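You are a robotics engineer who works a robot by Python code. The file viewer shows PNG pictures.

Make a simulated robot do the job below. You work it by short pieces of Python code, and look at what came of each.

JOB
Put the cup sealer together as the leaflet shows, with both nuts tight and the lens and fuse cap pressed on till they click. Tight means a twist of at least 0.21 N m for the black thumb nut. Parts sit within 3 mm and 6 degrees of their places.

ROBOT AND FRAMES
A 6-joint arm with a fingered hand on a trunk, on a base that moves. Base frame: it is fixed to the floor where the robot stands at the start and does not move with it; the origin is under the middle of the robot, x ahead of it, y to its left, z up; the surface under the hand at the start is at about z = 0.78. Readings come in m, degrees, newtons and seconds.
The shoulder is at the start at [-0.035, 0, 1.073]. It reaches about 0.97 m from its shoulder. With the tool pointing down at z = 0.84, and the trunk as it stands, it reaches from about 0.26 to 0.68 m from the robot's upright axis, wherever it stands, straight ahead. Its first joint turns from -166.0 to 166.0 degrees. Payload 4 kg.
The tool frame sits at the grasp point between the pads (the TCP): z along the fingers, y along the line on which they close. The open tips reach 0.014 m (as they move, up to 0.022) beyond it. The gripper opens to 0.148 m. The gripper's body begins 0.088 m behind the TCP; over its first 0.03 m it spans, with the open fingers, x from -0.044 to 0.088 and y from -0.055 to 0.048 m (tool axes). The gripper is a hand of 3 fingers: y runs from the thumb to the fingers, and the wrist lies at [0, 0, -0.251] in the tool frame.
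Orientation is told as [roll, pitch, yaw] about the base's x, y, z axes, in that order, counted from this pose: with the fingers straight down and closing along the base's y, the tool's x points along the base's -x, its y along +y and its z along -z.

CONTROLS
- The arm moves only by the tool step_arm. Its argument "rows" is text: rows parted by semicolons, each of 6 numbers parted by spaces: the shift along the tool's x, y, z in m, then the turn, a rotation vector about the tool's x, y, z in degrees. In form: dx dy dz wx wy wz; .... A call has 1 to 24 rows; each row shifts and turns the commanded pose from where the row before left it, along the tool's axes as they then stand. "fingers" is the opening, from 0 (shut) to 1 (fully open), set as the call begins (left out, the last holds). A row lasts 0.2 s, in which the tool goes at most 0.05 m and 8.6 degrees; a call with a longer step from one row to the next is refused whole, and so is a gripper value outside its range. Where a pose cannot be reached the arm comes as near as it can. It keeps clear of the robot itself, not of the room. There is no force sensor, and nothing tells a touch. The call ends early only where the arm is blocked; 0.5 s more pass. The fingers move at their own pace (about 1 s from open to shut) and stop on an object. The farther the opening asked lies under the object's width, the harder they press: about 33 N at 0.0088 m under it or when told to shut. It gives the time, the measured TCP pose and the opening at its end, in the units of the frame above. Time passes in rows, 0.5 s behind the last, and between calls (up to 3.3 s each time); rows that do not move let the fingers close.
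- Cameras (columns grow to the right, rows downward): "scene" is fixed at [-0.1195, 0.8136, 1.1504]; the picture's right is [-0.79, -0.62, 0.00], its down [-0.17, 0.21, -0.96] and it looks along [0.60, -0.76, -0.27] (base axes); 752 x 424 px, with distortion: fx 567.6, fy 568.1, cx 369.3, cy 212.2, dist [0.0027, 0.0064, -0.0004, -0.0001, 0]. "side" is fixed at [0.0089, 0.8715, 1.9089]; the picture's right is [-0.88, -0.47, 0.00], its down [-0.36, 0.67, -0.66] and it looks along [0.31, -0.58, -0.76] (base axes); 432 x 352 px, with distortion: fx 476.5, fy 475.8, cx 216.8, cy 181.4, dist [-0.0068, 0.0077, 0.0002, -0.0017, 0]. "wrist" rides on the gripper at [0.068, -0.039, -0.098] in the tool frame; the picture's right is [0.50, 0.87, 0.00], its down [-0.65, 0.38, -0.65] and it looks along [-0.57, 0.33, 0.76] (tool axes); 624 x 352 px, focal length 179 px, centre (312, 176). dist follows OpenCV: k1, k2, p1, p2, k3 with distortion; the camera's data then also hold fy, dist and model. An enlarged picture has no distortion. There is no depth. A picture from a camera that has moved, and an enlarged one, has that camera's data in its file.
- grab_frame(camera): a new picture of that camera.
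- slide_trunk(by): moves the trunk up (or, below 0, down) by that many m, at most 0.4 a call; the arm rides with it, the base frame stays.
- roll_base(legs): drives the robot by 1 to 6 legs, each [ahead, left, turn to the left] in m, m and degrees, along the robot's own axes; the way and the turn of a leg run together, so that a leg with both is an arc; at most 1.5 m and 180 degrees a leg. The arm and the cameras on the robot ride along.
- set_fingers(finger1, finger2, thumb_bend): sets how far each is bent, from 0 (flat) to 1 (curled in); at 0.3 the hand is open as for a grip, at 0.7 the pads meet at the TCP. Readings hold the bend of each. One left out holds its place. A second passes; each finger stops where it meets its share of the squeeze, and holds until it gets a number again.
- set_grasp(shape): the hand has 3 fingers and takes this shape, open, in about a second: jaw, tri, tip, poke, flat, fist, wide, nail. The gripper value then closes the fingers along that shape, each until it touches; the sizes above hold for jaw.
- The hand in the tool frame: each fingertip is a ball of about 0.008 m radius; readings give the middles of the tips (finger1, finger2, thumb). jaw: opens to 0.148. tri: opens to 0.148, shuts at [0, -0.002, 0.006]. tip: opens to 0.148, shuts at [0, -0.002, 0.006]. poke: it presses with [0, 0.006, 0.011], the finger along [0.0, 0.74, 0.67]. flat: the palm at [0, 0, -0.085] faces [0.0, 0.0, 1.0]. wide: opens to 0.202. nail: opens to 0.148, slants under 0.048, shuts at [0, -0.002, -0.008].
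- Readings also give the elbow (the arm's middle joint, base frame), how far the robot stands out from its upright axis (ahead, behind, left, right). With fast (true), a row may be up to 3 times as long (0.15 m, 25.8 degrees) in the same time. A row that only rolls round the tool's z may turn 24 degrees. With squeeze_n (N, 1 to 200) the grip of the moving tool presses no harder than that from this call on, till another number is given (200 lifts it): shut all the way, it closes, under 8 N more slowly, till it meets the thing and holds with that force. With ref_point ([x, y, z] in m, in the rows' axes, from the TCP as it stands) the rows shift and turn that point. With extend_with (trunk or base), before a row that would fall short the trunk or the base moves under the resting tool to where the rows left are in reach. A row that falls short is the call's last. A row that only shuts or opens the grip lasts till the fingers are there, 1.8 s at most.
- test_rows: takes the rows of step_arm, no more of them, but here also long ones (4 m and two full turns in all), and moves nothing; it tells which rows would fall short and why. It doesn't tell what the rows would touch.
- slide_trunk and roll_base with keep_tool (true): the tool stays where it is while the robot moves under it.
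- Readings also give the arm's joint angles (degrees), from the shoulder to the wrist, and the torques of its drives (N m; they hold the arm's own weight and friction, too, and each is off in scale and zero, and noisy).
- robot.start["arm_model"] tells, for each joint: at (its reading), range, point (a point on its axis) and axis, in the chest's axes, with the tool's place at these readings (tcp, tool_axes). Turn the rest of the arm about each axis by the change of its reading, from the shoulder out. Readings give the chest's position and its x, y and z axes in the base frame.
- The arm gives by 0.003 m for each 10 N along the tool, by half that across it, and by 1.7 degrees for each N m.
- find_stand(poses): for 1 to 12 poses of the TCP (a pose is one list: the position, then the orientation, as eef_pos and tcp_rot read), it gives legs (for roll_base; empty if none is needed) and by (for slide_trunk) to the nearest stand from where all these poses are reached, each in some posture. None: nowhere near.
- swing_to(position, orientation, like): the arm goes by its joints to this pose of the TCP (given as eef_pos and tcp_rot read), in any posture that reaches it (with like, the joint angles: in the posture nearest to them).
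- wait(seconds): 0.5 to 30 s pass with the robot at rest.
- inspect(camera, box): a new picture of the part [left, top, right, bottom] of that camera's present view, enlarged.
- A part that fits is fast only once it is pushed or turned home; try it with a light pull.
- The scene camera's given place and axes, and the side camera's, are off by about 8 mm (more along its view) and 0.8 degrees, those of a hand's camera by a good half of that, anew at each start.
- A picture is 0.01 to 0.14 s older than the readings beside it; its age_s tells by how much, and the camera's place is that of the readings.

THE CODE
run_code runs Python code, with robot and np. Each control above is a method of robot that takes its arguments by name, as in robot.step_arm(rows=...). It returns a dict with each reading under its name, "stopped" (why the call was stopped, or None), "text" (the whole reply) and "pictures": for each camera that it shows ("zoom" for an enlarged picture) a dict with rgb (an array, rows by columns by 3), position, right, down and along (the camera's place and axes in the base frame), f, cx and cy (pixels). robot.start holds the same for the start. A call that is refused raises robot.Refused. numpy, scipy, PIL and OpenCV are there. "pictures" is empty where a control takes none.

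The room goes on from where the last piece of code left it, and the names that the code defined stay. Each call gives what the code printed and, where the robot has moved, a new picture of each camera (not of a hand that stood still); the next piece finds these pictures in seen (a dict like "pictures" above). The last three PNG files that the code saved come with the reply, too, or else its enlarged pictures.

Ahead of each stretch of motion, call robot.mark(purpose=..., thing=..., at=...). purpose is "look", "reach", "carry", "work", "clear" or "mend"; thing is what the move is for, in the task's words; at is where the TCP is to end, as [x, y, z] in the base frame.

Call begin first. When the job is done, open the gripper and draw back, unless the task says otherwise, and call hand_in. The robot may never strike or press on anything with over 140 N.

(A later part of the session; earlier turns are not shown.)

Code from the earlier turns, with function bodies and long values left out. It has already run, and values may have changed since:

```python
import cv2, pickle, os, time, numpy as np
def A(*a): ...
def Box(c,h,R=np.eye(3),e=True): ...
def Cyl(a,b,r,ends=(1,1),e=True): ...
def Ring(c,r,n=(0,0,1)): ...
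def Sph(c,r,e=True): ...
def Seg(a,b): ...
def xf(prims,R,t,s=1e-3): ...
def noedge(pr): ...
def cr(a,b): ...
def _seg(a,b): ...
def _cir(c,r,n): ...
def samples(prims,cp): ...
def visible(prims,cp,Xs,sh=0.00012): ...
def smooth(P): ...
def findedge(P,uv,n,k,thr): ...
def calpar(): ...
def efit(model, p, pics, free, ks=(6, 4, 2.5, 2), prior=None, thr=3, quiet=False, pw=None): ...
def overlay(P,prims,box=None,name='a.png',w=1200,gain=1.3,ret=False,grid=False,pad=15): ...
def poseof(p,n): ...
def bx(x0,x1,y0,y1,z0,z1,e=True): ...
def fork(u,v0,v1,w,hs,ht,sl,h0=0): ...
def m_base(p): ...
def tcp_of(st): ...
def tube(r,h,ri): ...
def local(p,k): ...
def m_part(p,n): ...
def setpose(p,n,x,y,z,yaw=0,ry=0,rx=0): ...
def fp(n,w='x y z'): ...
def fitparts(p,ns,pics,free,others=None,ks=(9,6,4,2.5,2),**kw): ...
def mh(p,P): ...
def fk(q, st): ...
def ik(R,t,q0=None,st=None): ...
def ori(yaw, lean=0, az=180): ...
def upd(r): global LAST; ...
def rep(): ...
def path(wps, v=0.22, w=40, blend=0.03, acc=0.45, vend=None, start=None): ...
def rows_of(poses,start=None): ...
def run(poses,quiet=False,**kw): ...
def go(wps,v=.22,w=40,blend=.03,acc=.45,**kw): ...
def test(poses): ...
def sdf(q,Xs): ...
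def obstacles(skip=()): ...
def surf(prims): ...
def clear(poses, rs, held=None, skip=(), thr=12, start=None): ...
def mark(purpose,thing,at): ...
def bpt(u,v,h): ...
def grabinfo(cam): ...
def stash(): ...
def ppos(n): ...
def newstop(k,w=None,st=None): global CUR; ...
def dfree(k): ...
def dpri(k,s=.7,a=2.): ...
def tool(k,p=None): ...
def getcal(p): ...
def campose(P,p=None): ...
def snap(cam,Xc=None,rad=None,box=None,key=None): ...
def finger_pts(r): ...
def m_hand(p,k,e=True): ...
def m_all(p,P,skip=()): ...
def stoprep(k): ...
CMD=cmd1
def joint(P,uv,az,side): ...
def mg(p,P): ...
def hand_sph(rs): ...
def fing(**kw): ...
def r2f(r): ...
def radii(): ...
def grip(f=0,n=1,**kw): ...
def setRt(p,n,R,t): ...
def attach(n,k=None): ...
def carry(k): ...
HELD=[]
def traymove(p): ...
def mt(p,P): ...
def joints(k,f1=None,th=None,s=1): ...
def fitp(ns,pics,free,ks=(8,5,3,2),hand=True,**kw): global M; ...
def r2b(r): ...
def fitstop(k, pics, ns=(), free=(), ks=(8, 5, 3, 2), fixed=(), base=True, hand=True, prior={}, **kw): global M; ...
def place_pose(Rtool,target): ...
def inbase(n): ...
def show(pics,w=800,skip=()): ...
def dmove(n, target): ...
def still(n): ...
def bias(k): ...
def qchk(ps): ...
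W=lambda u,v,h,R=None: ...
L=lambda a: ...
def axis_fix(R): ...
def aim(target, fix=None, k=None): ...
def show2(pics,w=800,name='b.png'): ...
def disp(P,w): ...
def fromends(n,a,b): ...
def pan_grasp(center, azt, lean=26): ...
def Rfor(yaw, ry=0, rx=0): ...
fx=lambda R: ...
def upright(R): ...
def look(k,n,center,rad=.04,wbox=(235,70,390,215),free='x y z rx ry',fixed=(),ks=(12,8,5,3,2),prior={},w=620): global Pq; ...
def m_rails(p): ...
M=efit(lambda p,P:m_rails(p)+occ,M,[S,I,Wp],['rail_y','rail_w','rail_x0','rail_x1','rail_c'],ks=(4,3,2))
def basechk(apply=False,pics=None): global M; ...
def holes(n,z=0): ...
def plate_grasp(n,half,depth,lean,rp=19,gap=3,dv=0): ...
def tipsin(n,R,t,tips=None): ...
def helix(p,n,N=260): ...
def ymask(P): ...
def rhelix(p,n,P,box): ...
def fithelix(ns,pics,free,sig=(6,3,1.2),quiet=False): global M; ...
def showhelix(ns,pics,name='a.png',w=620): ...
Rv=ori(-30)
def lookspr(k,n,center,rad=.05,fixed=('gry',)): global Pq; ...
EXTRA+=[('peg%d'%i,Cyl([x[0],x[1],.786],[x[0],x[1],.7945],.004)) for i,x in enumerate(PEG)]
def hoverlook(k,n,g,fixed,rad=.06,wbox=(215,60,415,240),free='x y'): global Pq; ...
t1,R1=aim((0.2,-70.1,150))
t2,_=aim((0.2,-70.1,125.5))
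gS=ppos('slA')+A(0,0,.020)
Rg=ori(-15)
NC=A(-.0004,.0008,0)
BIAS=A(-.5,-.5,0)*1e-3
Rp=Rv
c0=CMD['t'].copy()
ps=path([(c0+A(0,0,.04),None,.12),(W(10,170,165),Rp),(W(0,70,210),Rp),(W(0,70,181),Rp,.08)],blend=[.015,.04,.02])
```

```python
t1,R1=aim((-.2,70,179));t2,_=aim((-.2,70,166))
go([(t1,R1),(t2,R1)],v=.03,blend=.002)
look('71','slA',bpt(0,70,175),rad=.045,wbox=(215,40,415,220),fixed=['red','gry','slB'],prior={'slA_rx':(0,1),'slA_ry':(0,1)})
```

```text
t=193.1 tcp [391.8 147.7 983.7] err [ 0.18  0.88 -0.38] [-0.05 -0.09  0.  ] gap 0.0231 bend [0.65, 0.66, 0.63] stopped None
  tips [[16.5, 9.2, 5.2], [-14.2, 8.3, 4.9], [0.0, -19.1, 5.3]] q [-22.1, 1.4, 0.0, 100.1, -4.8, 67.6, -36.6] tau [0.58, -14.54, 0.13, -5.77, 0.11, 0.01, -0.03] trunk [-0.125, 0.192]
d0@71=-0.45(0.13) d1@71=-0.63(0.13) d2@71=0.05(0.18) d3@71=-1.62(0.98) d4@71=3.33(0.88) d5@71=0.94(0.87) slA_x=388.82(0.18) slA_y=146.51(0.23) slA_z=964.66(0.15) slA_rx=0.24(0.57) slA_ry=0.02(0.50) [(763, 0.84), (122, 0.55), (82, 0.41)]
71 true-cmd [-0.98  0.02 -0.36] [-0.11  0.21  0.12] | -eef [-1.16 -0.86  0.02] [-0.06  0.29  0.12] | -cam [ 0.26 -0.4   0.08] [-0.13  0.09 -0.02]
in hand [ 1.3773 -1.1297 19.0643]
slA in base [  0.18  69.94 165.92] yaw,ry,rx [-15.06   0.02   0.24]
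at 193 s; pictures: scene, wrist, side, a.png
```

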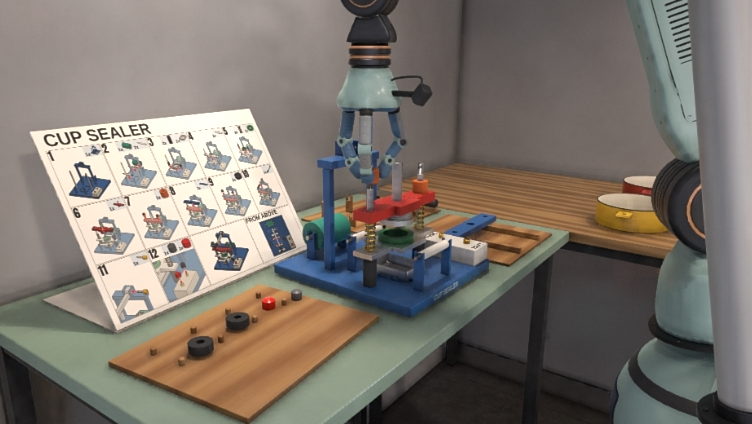

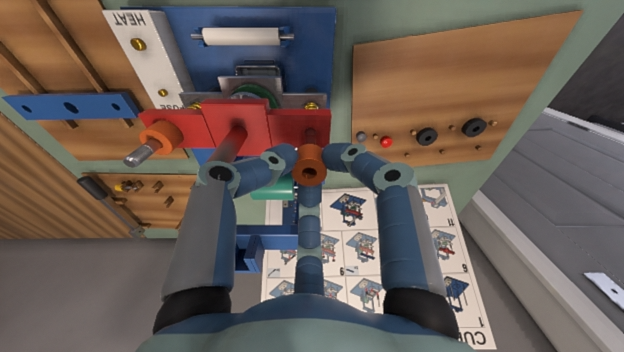

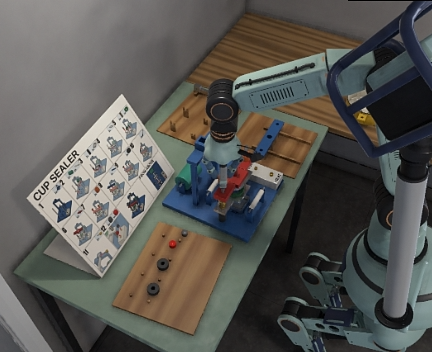

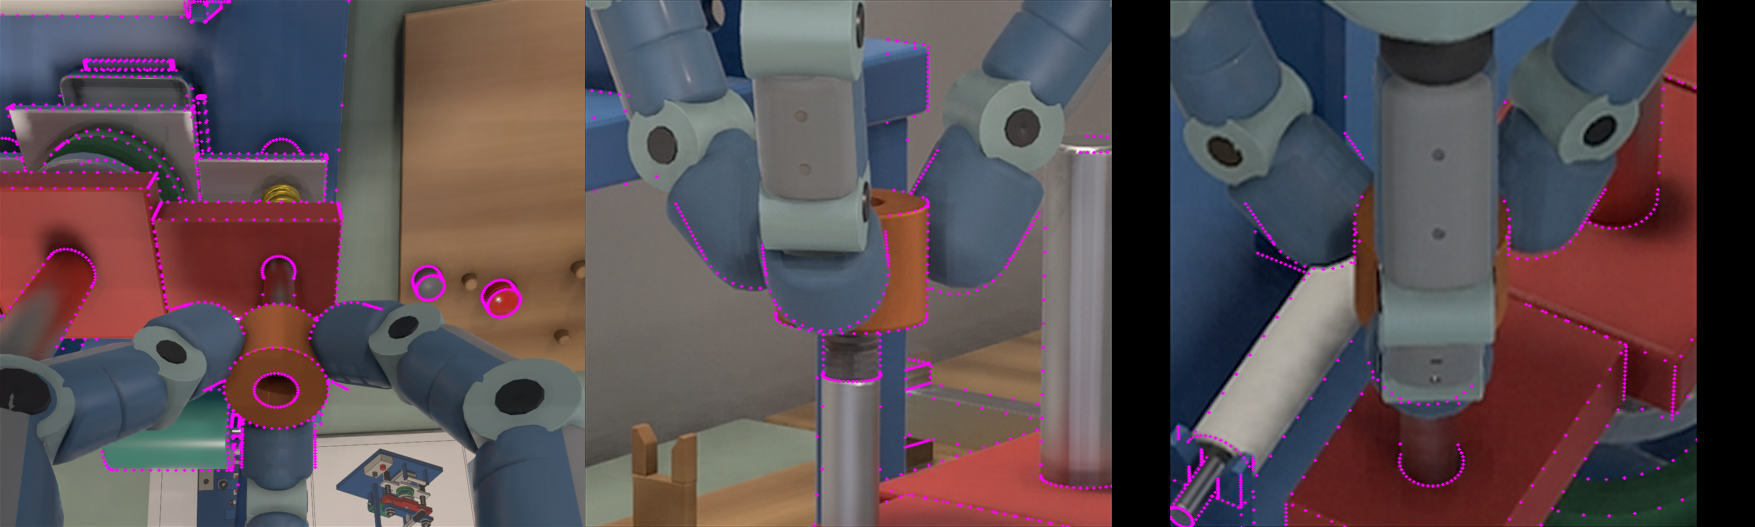

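```python
t1,R1=aim((0.1,70,150));t2,_=aim((0.1,70,125.5))
go([(t1,R1,.035),(t2,R1,.045)],blend=.002,quiet=True)
mark('clear','orange sleeve',CMD['t'])
grip(r2f(29));HELD.clear();setRt(M,'slA',np.eye(3),bpt(0,70,123.5))
look('72','slA',bpt(0,70,135),rad=.045,wbox=(215,40,415,220),free='x y z',fixed=['red','gry','slB'])
Pr=[snap('scene',ppos('blu'),.11,key='a1'),snap('side',ppos('blu'),.11,key='a2'),snap('wrist',box=[0,70,150,170],key='a3')]
old=dict(M);fitp(['blu'],Pr,fp('blu','x y z yaw'),ks=(8,5,3,2));print({k:round(M[k]-old[k],2) for k in M if abs(M[k]-old[k])>.01})
show2(Pr,w=700)
print([(n,q['c'],q['h']) for n,q in EXTRA if n=='rail'])
Rq,tq=poseof(M,'blu');Rg=Rq@ori(-90);gB=tq+Rq@A(-10.5,0,1)*1e-3
clear([(gB,Rg)],42,thr=15,start=(gB,Rg))
Rp=ori(-90);g=bpt(-8,0,156.5);clear([(g,Rp)],41,thr=25,start=(g,Rp))
```

```text
t=195.8 tcp [391.7 148.2 943.8] err [0.15 1.32 0.14] [-0.05 -0.09  0.  ] gap 0.043 bend [0.59, 0.59, 0.58] stopped None
  tips [[25.4, 14.3, 4.9], [-24.5, 14.2, 6.4], [0.0, -28.8, 6.4]] q [-21.6, 3.5, 0.0, 104.3, -5.0, 61.2, -36.5] tau [1.08, -14.87, 0.42, -5.29, 0.15, 0.04, -0.04] trunk [-0.125, 0.192]
d0@72=-0.21(0.10) d1@72=0.05(0.05) d2@72=-0.17(0.14) d3@72=-0.08(0.68) d4@72=1.26(0.80) d5@72=0.89(0.68) slA_x=389.10(0.13) slA_y=146.77(0.09) slA_z=922.56(0.17) [(893, 0.69), (99, 0.8), (124, 0.4)]
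72 true-cmd [-0.67  0.51 -0.49] [0.   0.03 0.11] | -eef [-0.82 -0.81 -0.63] [0.05 0.12 0.11] | -cam [0.4  0.91 0.28] [-0.06  0.02 -0.01]
slA in base [  0.46  70.2  123.82] yaw,ry,rx [-0.21  0.    0.  ]
blu_x=406.88(0.12) blu_y=-221.81(0.22) blu_z=808.40(0.13) blu_yaw=1.80(0.07) [(204, 0.22), (246, 0.31), (158, 0.5)]
{'blu_x': np.float64(-0.25), 'blu_y': np.float64(0.23), 'blu_z': np.float64(0.17), 'blu_yaw': np.float64(0.16)}
[('rail', array([ 0.3612, -0.1731,  0.7914]), array([0.0861, 0.0044, 0.005 ])), ('rail', array([ 0.3642, -0.2715,  0.7914]), array([0.0861, 0.0044, 0.005 ]))]
rows 1 near: ['blu/pad30 -16.0 @0.5', 'rail/pad150 -1.7 @1.0', 'table/pad30 6.4 @0.5']
rows 1 near: ['slB/pad150 12.7 @0.5', 'slA/pad30 13.1 @0.5', 'red/pad30 15.9 @0.5', 'base41/mid150 16.9 @1.0', 'base1/mid30 17.2 @1.0', 'base40/pad150 18.8 @1.0', 'base0/pad30 19.1 @1.0']
at 196 s; pictures: scene, wrist, side, a.png, b.png
```

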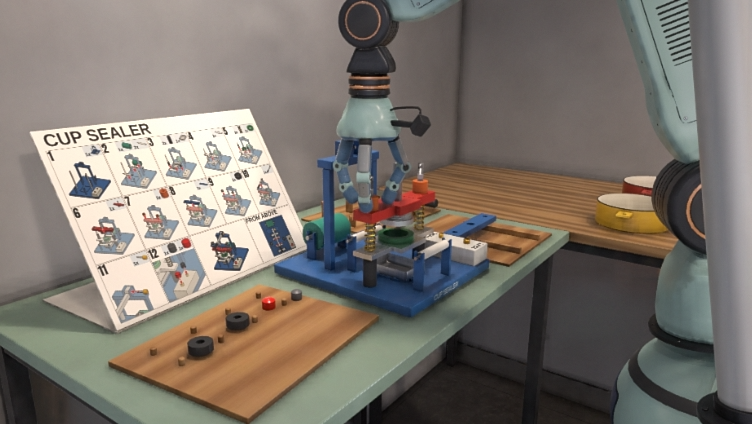

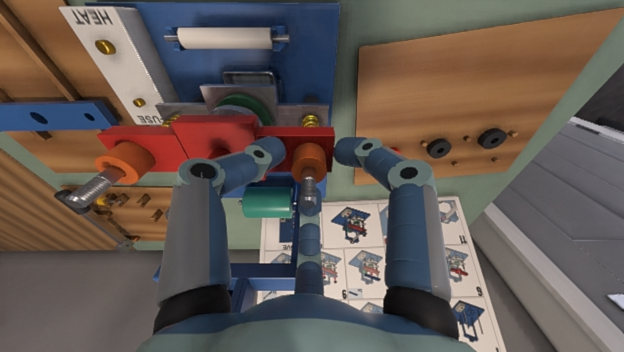

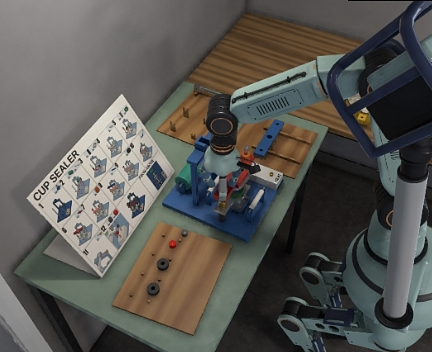

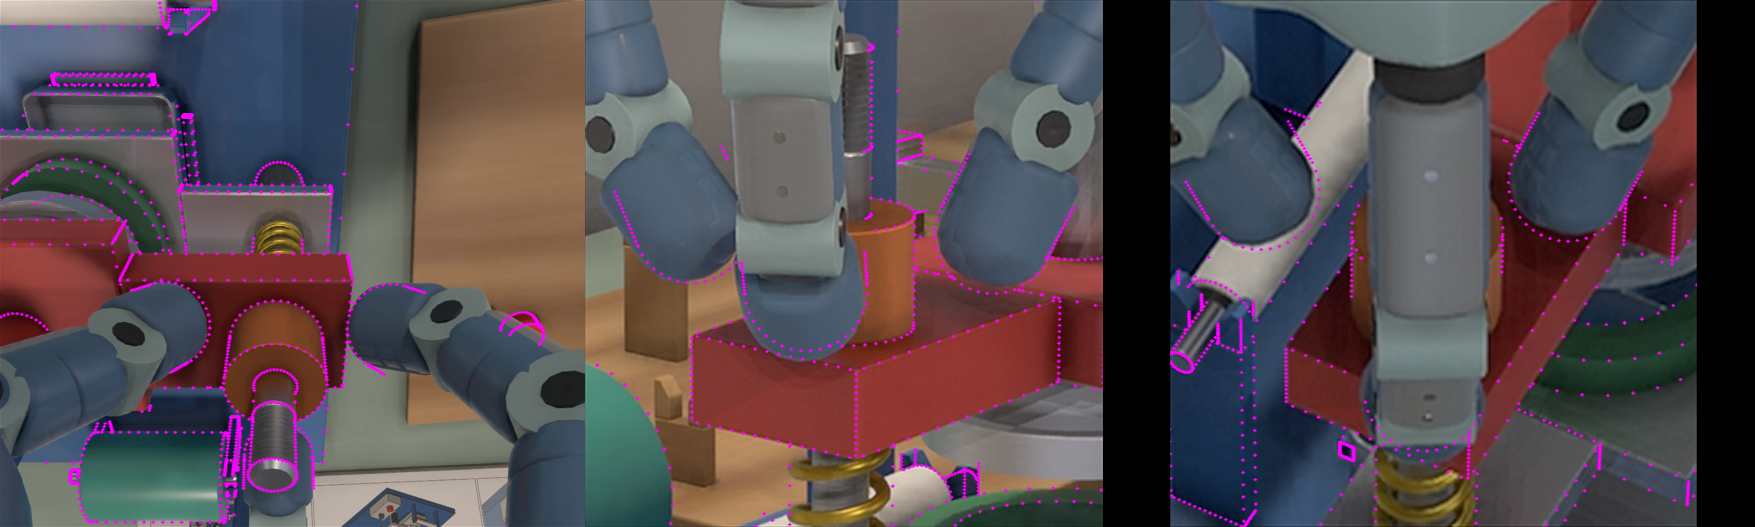

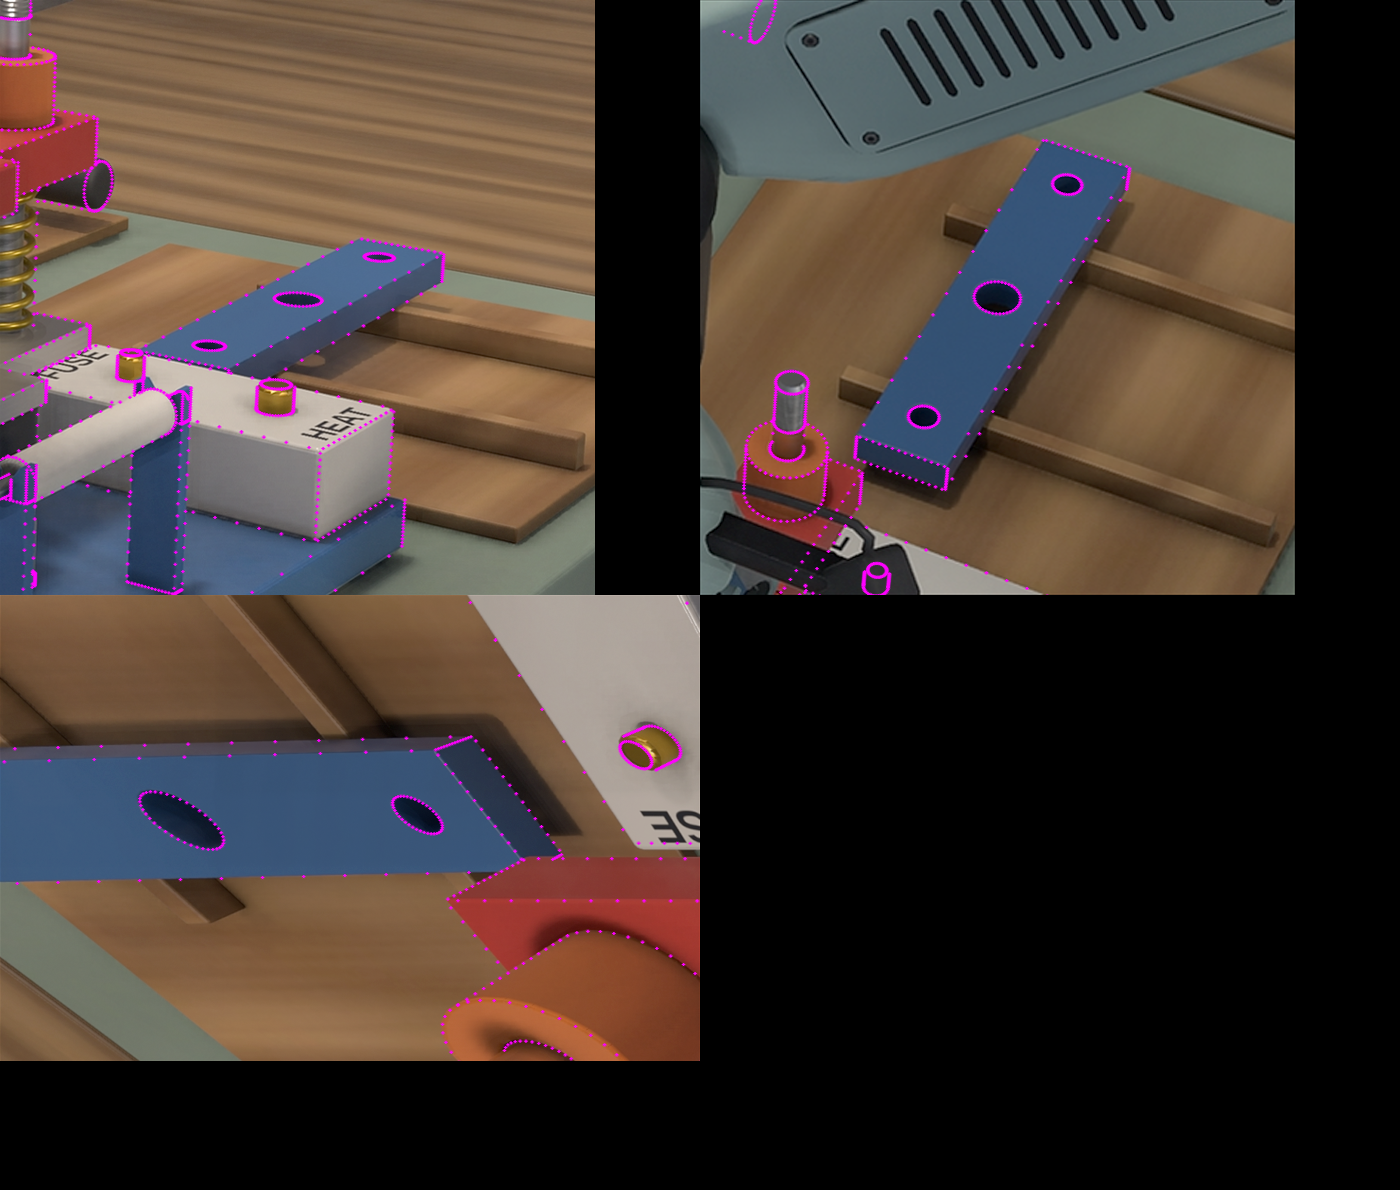

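```python
gB=tq+Rq@A(10,.8,1)*1e-3
clear([(gB,Rg)],40,thr=15,start=(gB,Rg))
Rp=ori(-90);g=bpt(8,0,156.5);clear([(g,Rp)],40,thr=25,start=(g,Rp))
c0=CMD['t'].copy()
ps=path([(c0+A(-.002,0,.03),Rv,.15),(bpt(-6,70,225),Rv),(bpt(0,-140,225),ori(-68)),(gB+A(0,.005,.13),Rg),(gB+A(0,0,.03),Rg)],w=45,blend=[.01,.02,.06,.03])
clear(ps,40,thr=20);qchk(ps)
```

```text
rows 1 near: ['rail/pad150 0.1 @0.5', 'blu/pad30 3.0 @1.0', 'table/pad30 6.4 @1.0']
rows 1 near: ['red/pad270 15.6 @1.0', 'slB/pad150 21.5 @1.0', 'slA/pad30 21.8 @1.0']
rows 15 near: ['base80/knuckle150 8.3 @0.5', 'red/pad270 10.9 @0.5', 'blu/pad30 17.3 @15.0', 'slA/pad270 18.0 @0.5']
q min [-22.  -5.   0.  96.  -5.  50. -37.   0.] max [ 28.  18.   0. 103.   7.  73. -33.   0.] max step [7. 4. 0. 3. 2. 6. 1. 0.]
at 196 s; pictures: none, as the robot has not moved
```

```python
mark('reach','blue bar',gB);run(ps,fingers=r2f(40))
newstop('73')
Pq=[snap('wrist',box=[180,40,450,280]),snap('scene',ppos('blu')+A(0,0,.02),.1),snap('side',ppos('blu')+A(0,0,.02),.1)]
fitstop('73',Pq,['blu'],fp('blu','x y z yaw'),ks=(12,8,5,3,2))
Rq,tq=poseof(M,'blu');Rg=Rq@ori(-90);gB=tq+Rq@A(10,.8,1)*1e-3
print((tool('73')[1]-gB)*1e3,radii());show(Pq)
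```

```text
t=199.2 tcp [ 414.9 -220.1  838.1] err [-1.95  0.59 -1.3 ] [-0.1 -0.1 -0.2] gap 0.0648 bend [0.53, 0.53, 0.52] stopped None
  tips [[34.6, 20.1, 5.7], [-34.9, 19.8, 5.2], [-0.6, -39.7, 6.0]] q [27.8, 18.2, 0.0, 101.7, 7.2, 49.6, -33.5] tau [3.27, -18.82, 0.44, -4.33, 0.17, -0.04, -0.08] trunk [-0.125, 0.192]
d0@73=0.99(0.15) d1@73=0.34(0.25) d2@73=-0.22(0.20) d3@73=-1.60(1.59) d4@73=0.43(1.85) d5@73=1.73(1.35) blu_x=407.12(0.14) blu_y=-222.03(0.25) blu_z=808.26(0.14) blu_yaw=1.73(0.08) [(254, 0.78), (255, 0.54), (326, 0.36)]
73 true-cmd [-1.2   0.08 -1.35] [-0.15 -0.09 -0.1 ] | -eef [ 0.75 -0.51 -0.05] [-0.05  0.01  0.1 ] | -cam [ 1.22  1.19 -0.38] [-0.13  0.04  0.1 ]
[-1.4385  0.3173 28.7856] [40.0, 40.1, 39.7]
at 199 s; pictures: scene, wrist, side, a.png, b.png
```

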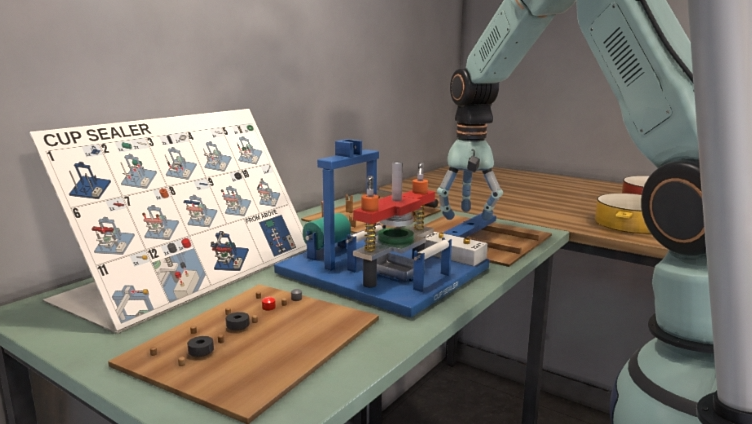

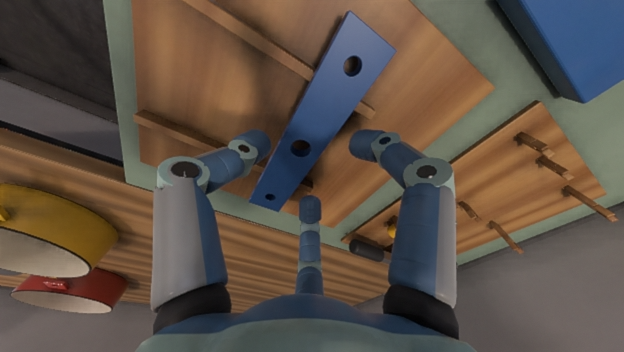

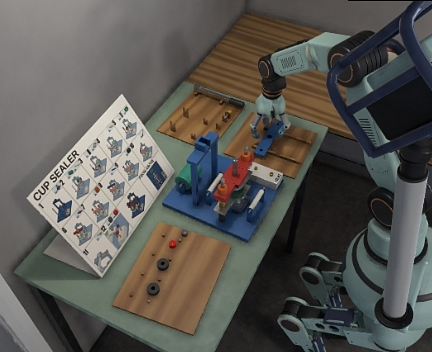

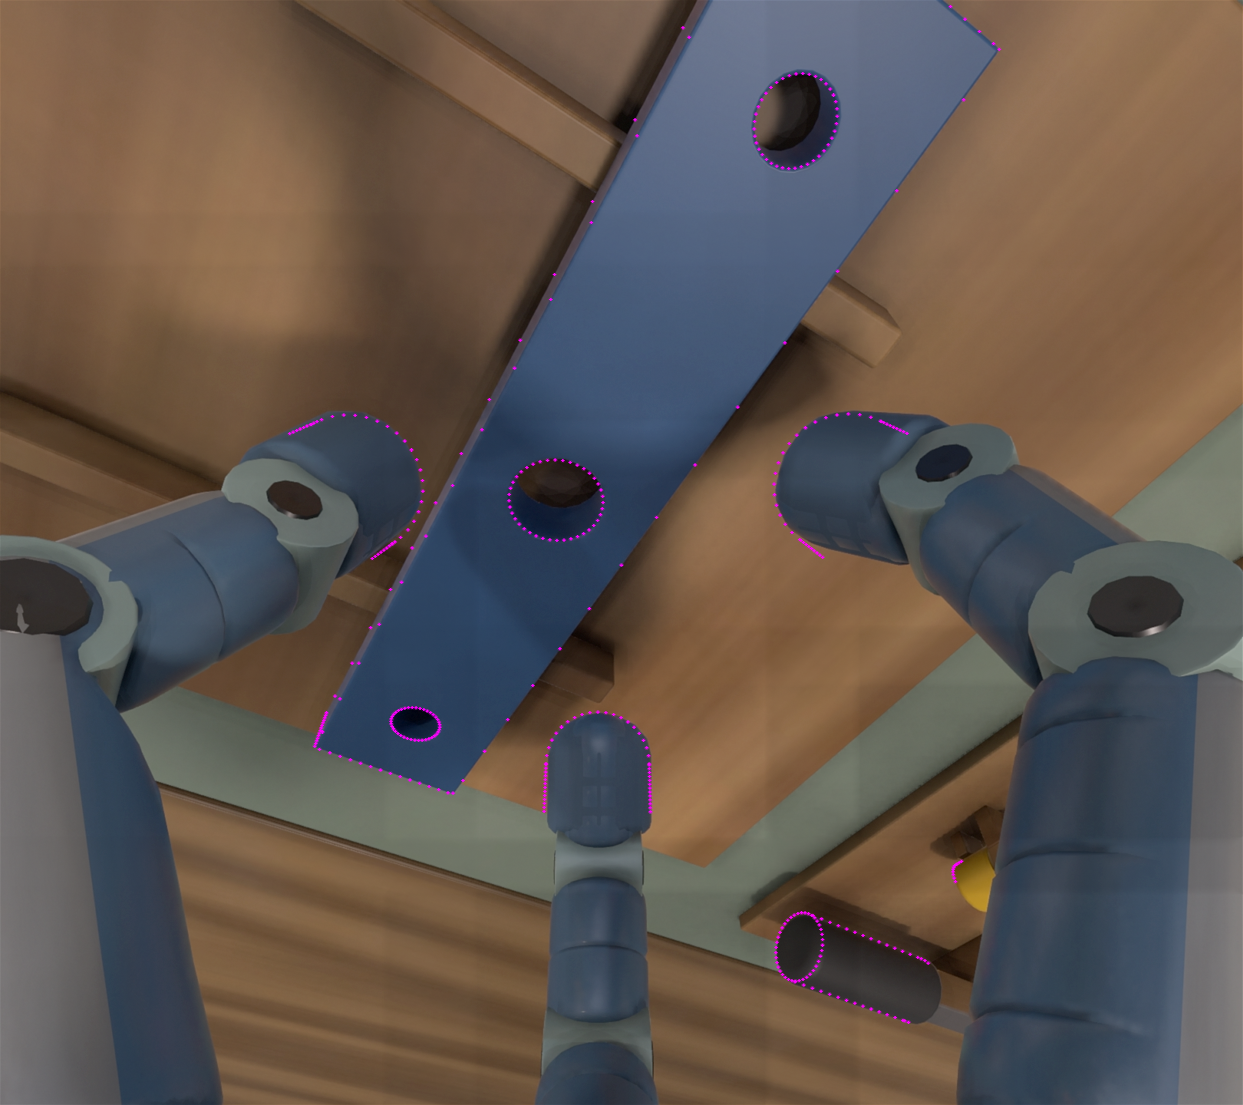

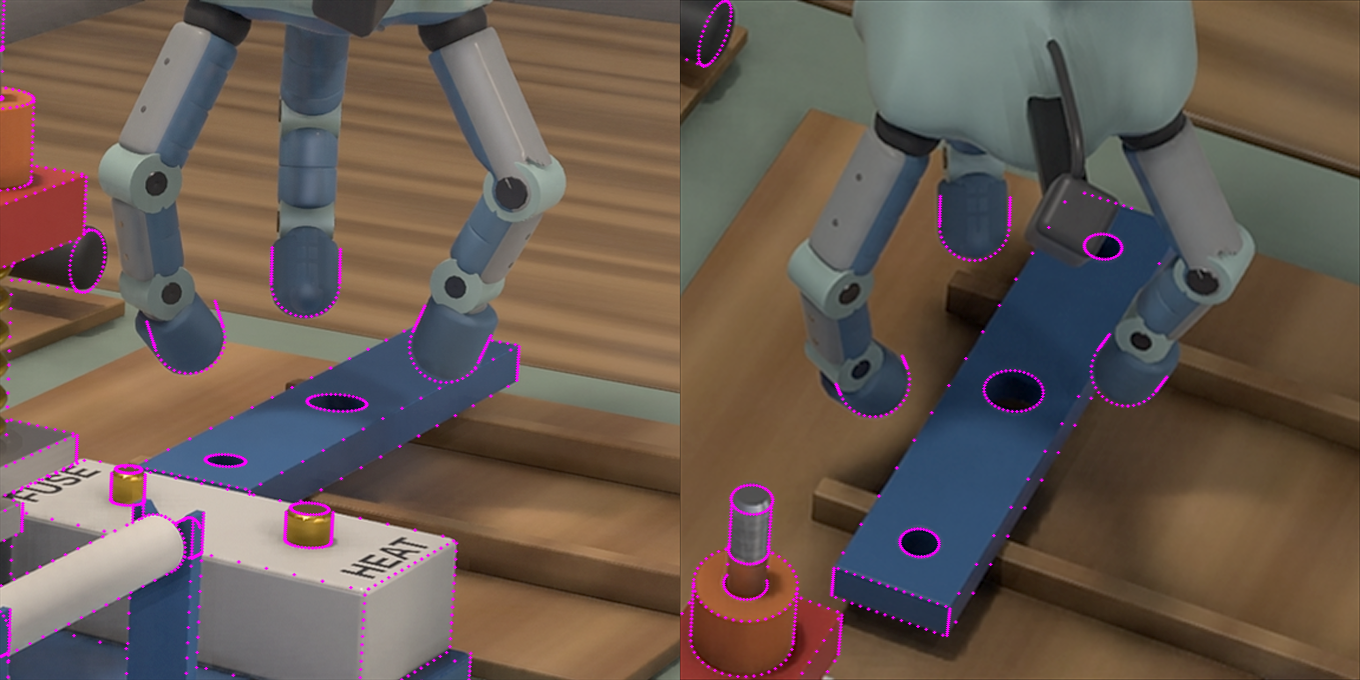

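```python
go([(gB-bias('73'),Rg)],v=.05)
grip(0,squeeze_n=18);print(radii())
look('74','blu',ppos('blu')+A(0,0,.02),rad=.1,wbox=(180,40,450,280),free='x y z yaw rx ry',ks=(25,16,12,8,5,3,2))
tipsin('blu',*tool('74'));show(Pq)
```

```text
t=200.4 tcp [ 417.7 -220.3  810.1] err [-0.58  0.71 -0.51] [-0.09 -0.2  -0.13] gap 0.0648 bend [0.53, 0.53, 0.52] stopped None
  tips [[34.6, 20.1, 5.7], [-34.9, 19.8, 5.2], [-0.6, -39.7, 6.0]] q [27.4, 21.0, 0.0, 102.4, 7.5, 46.1, -33.7] tau [3.02, -19.35, 0.41, -4.08, 0.12, -0.02, 0.05] trunk [-0.125, 0.192]
t=202.5 tcp [ 417.  -220.2  810.5] err [-1.28  0.81 -0.11] [-0.09 -0.2  -0.13] gap 0.0431 bend [0.68, 0.68, 0.56] stopped None
  tips [[9.5, 11.7, 0.4], [-10.8, 11.9, 1.1], [-0.2, -33.3, 6.1]] q [27.4, 21.1, 0.0, 102.4, 7.5, 46.0, -33.7] tau [3.48, -19.18, 0.03, -5.18, 0.06, 0.04, -0.03] trunk [-0.125, 0.192]
[15.1, 16.1, 33.3]
d0@74=0.53(0.16) d1@74=-0.53(0.28) d2@74=-0.18(0.21) d3@74=-0.73(1.66) d4@74=-0.08(1.97) d5@74=1.13(1.42) blu_x=406.45(0.16) blu_y=-222.23(0.27) blu_z=809.71(0.16) blu_yaw=1.85(0.08) blu_rx=0.04(0.09) blu_ry=-4.10(0.41) [(227, 0.6), (184, 0.4), (226, 0.33)]
74 true-cmd [-0.43 -0.05 -0.84] [-0.1  -0.22 -0.05] | -eef [ 0.86 -0.87 -0.73] [-0.   -0.02  0.08] | -cam [ 0.21 -0.19  0.38] [-0.08  0.01  0.05]
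blu in base [  16.49 -298.86   10.97] yaw,ry,rx [ 1.64 -4.1   0.04]
  tip in blu [23.1 10.3 -2. ]
  tip in blu [ 23.2 -10.   -2.6]
  tip in blu [-22.2   0.7  -4.6]
at 203 s; pictures: scene, wrist, side, a.png, b.png
```

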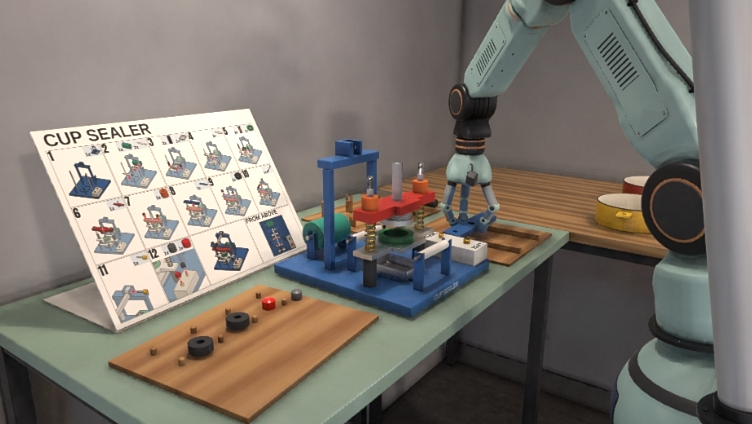

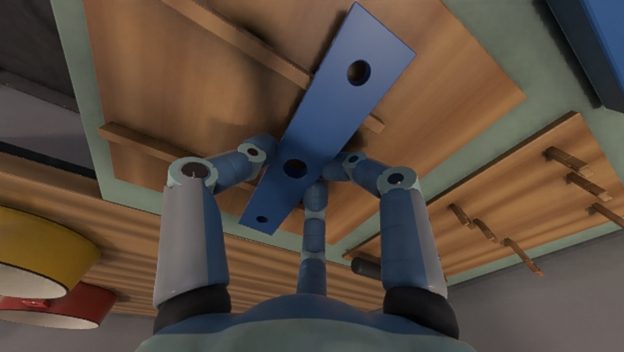

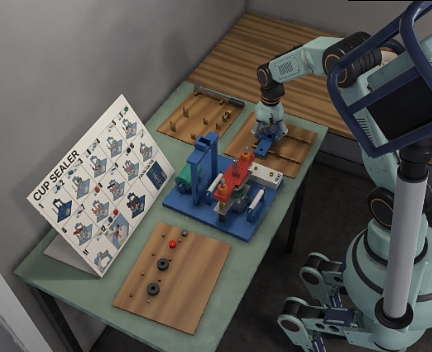

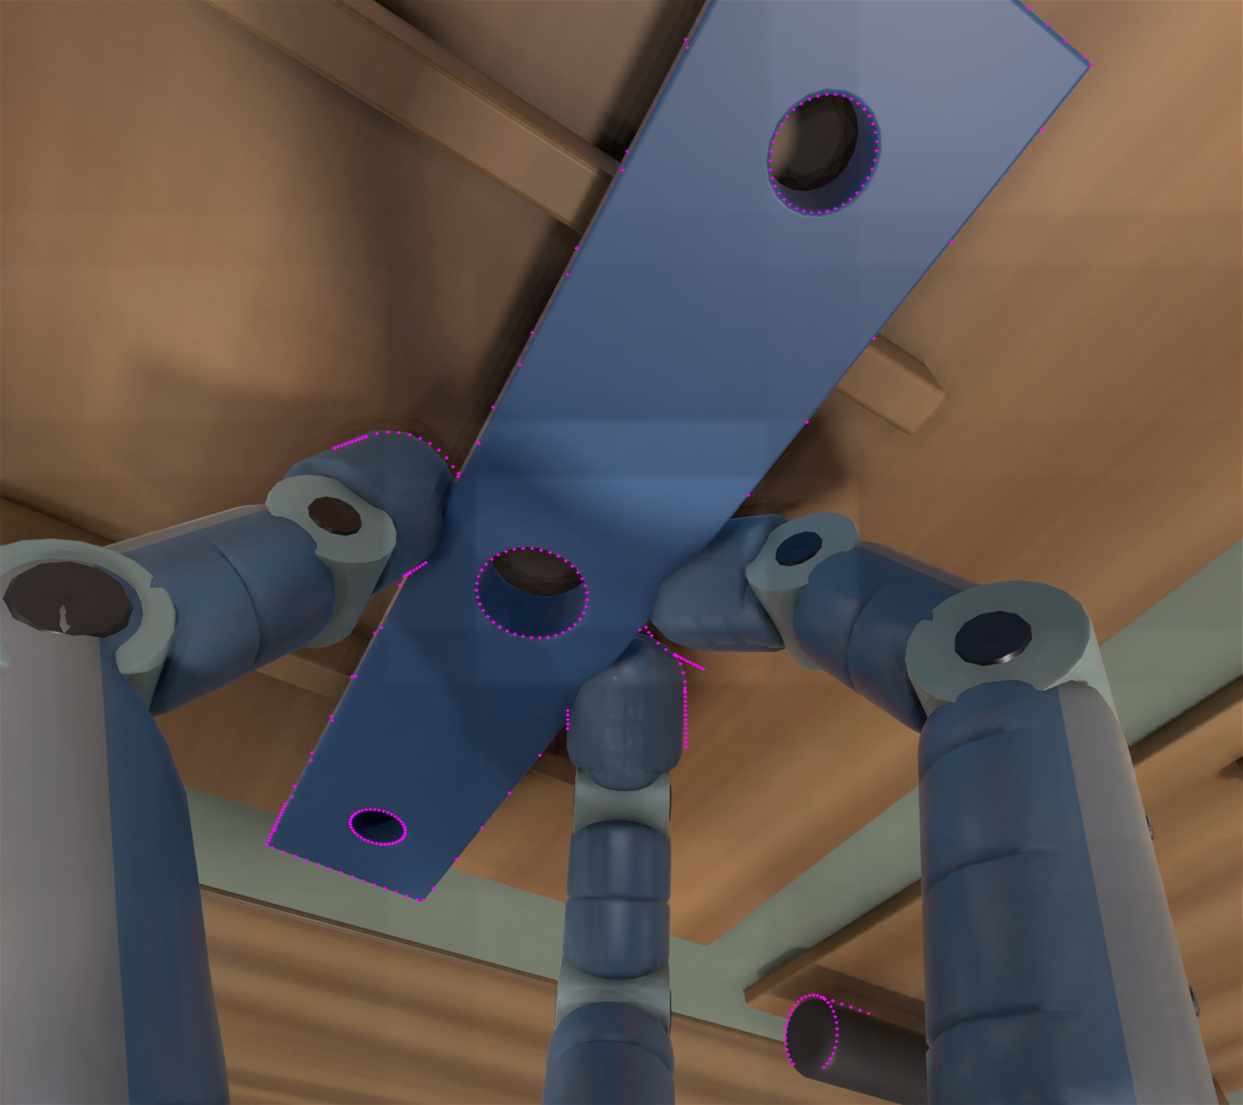

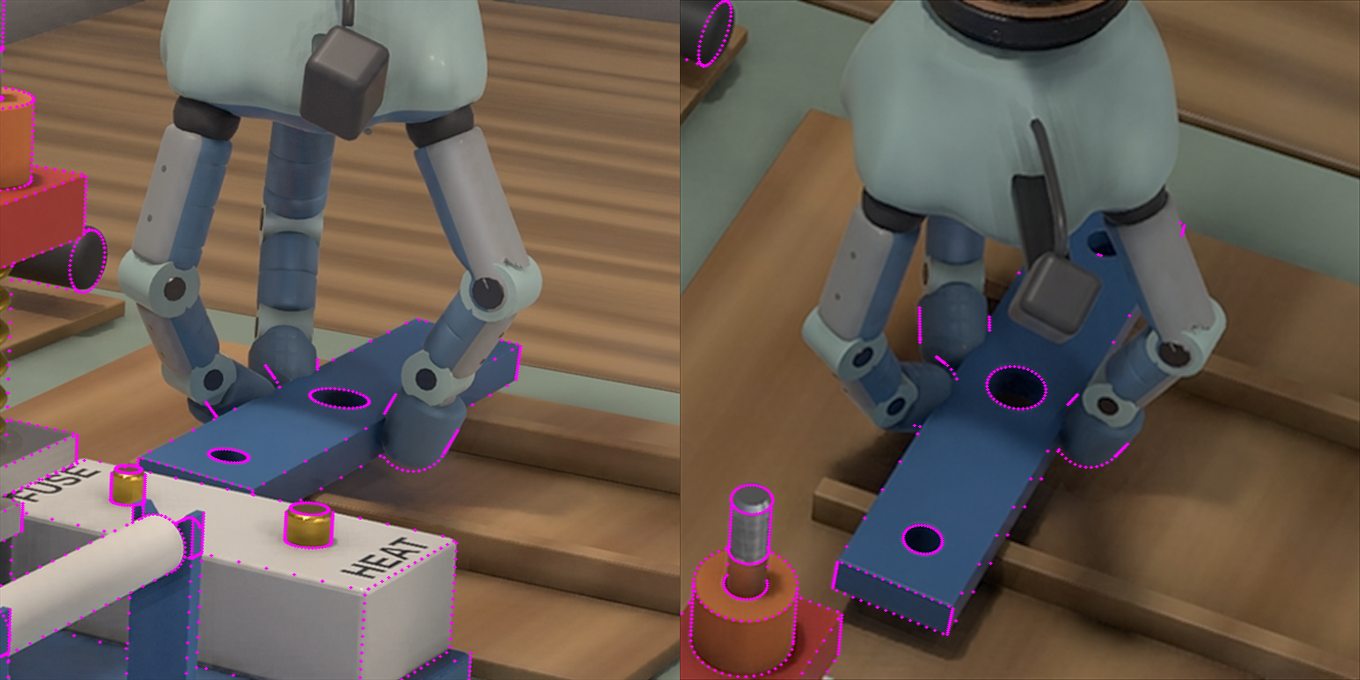

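```python
mark('mend','blue bar',CMD['t'])
fing(finger1=r2b(29),finger2=r2b(29));print(radii())
HELD.clear();M['blu_ry']=0;M['blu_z']=808.3
look('75','blu',ppos('blu')+A(0,0,.02),rad=.1,wbox=(180,40,450,280),free='x y z yaw rx ry',ks=(25,16,12,8,5,3,2))
tipsin('blu',*tool('75'))
```

```text
t=203.8 tcp [ 416.8 -220.3  810.8] err [-1.48  0.71  0.19] [-0.09 -0.2  -0.13] gap 0.0489 bend [0.58, 0.59, 0.56] stopped None
  tips [[24.6, 23.1, 0.0], [-23.6, 20.6, -0.3], [-0.1, -36.1, 6.2]] q [27.4, 21.0, 0.0, 102.4, 7.5, 46.0, -33.7] tau [3.22, -19.26, 0.11, -4.5, 0.24, -0.19, -0.06] trunk [-0.125, 0.192]
[33.7, 31.3, 36.1]
d0@75=0.61(0.16) d1@75=-0.61(0.26) d2@75=0.06(0.19) d3@75=-0.31(1.64) d4@75=0.41(1.93) d5@75=1.10(1.43) blu_x=407.87(0.15) blu_y=-222.31(0.26) blu_z=808.41(0.15) blu_yaw=1.70(0.08) blu_rx=-0.01(0.09) blu_ry=0.13(0.39) [(225, 0.6), (215, 0.42), (239, 0.3)]
75 true-cmd [-0.55 -0.18 -0.3 ] [-0.07 -0.2  -0.06] | -eef [ 0.93 -0.89 -0.49] [ 0.02 -0.    0.07] | -cam [ 0.28 -0.32  0.61] [-0.06  0.05  0.05]
blu in base [  17.9  -298.95    9.68] yaw,ry,rx [ 1.49  0.13 -0.01]
  tip in blu [33.  25.4  2. ]
  tip in blu [ 30.5 -22.8   2.4]
  tip in blu [-26.2   0.7  -4.5]
at 204 s; pictures: scene, wrist, side, a.png
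```

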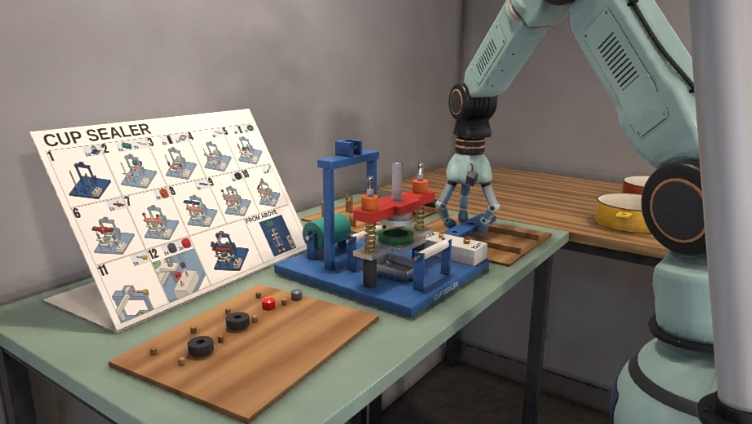

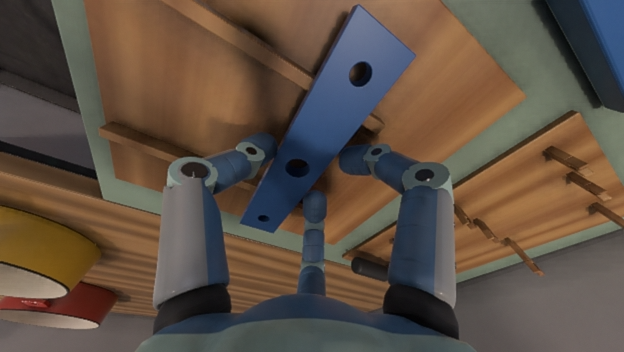

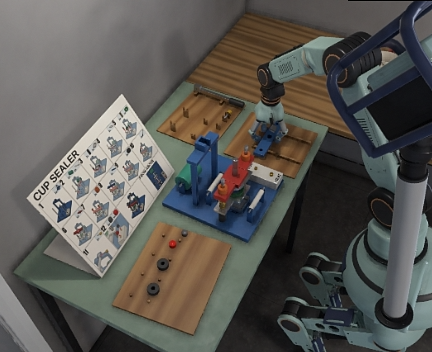

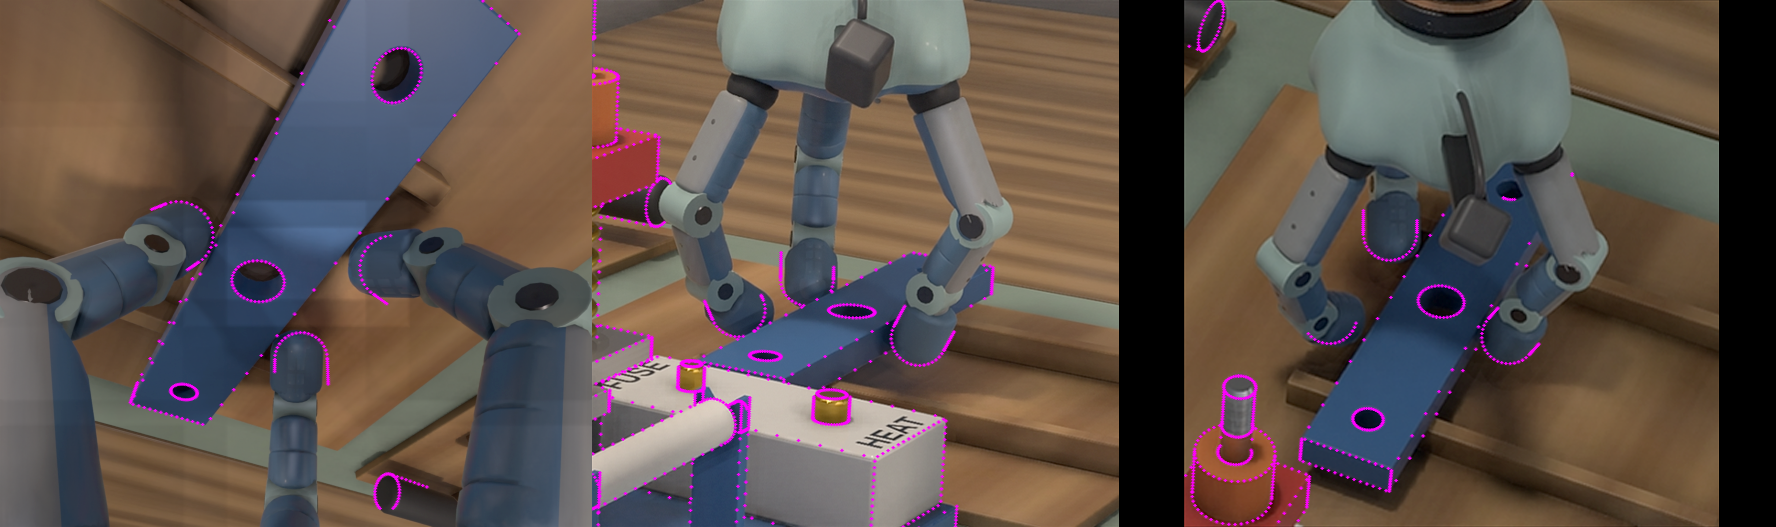

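```python
r=robot.grab_frame(camera='wrist');print({k:r[k] for k in r if k not in('pictures','text')});print(r['text'][:1500])
Pq=[snap('wrist',box=[230,110,450,280]),snap('scene',ppos('blu')+A(0,0,.03),.07),snap('side',ppos('blu')+A(0,0,.03),.07)]
show(Pq)
```

```text
{'stopped': None, 'taken': ''}
taken
at 204 s; pictures: a.png, b.png
```

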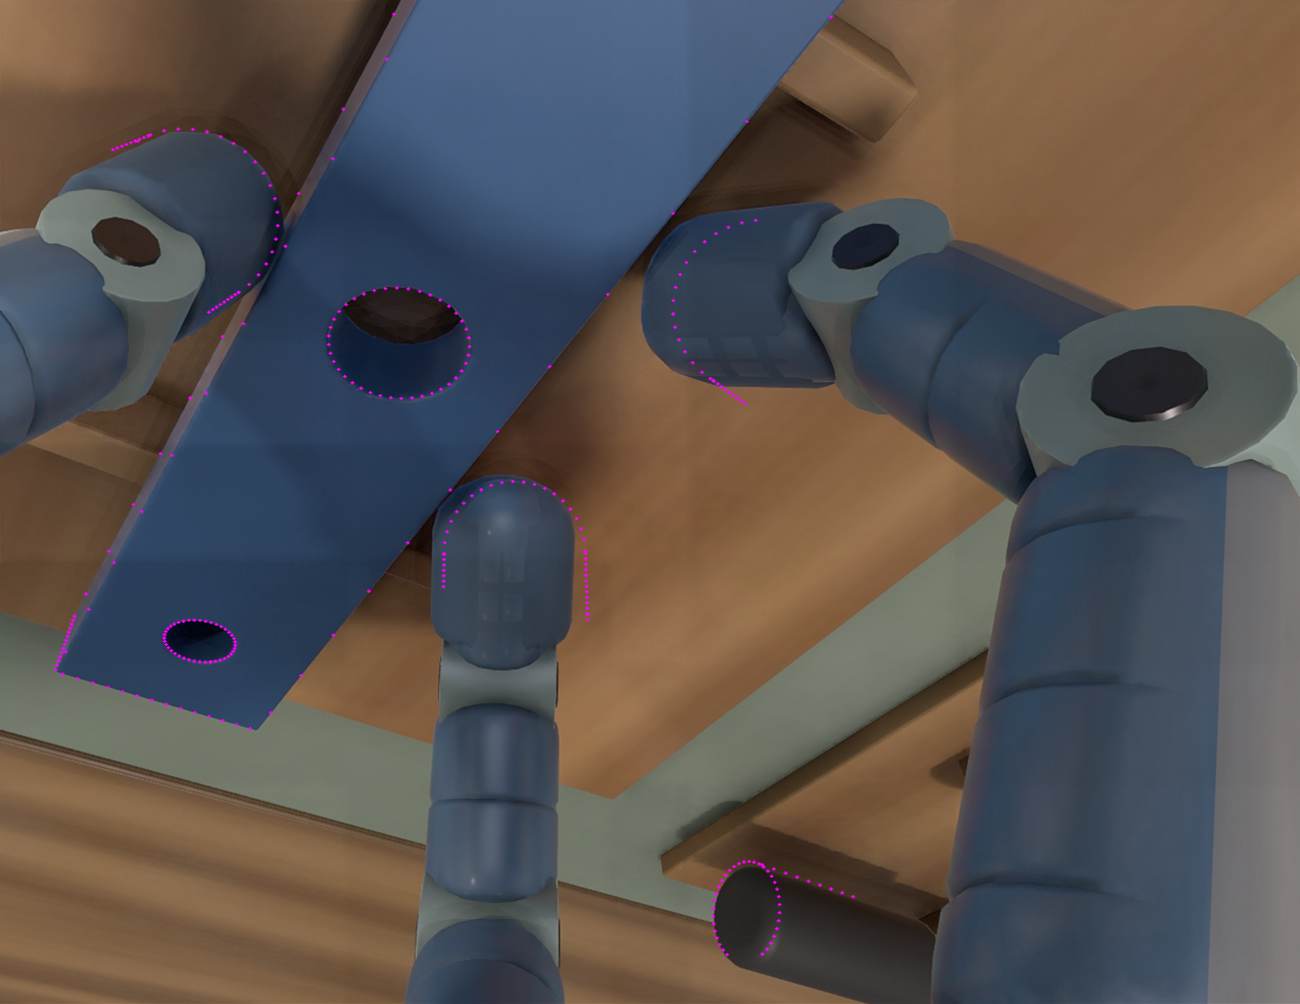

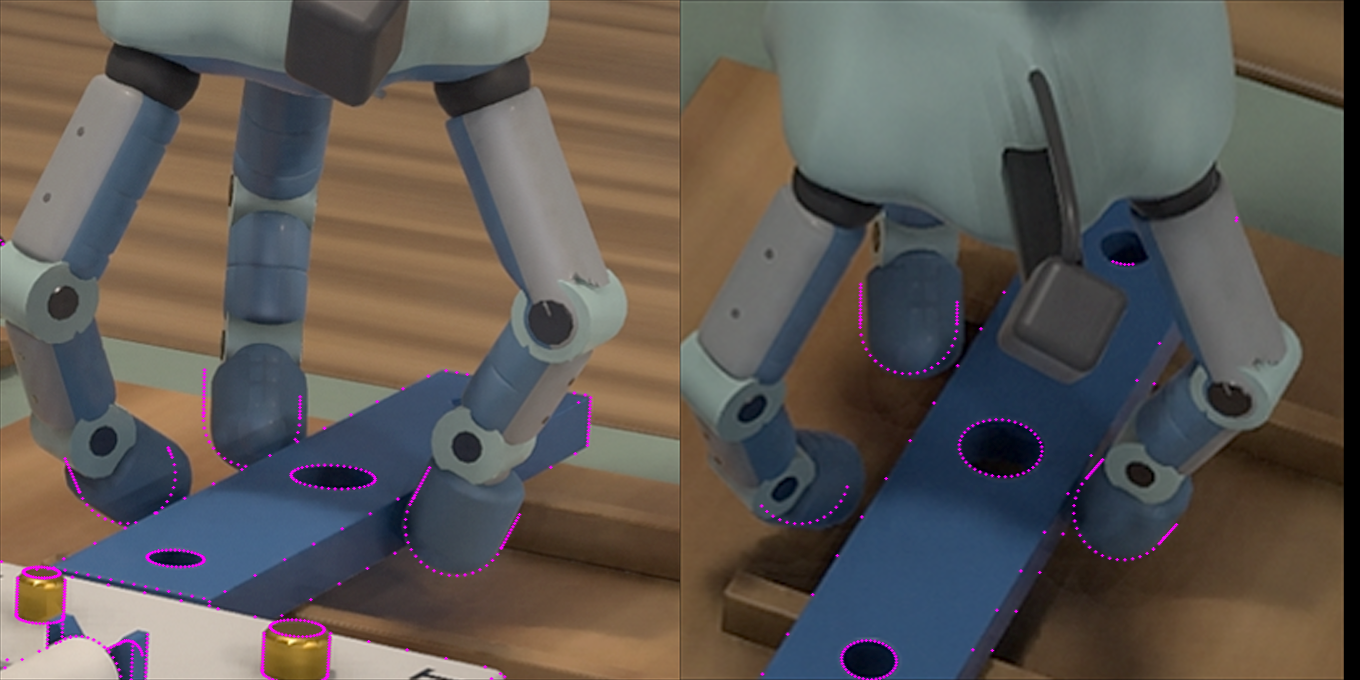

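```python
grip(r2f(37));print(radii())
tipsin('blu',*tool('75'))
```

```text
t=204.3 tcp [ 417.1 -220.3  810.7] err [-1.18  0.71  0.09] [-0.09 -0.2  -0.13] gap 0.059 bend [0.54, 0.54, 0.54] stopped None
  tips [[32.5, 18.5, 5.6], [-31.8, 18.7, 6.1], [-0.2, -38.1, 5.8]] q [27.4, 21.0, 0.0, 102.4, 7.5, 46.0, -33.7] tau [3.28, -18.58, 0.02, -4.47, 0.09, 0.07, -0.07] trunk [-0.125, 0.192]
[37.4, 36.9, 38.1]
  tip in blu [28.4 33.3 -3.6]
  tip in blu [ 28.6 -31.   -4. ]
  tip in blu [-28.2   0.6  -4.1]
at 204 s; pictures: scene, wrist, side
```

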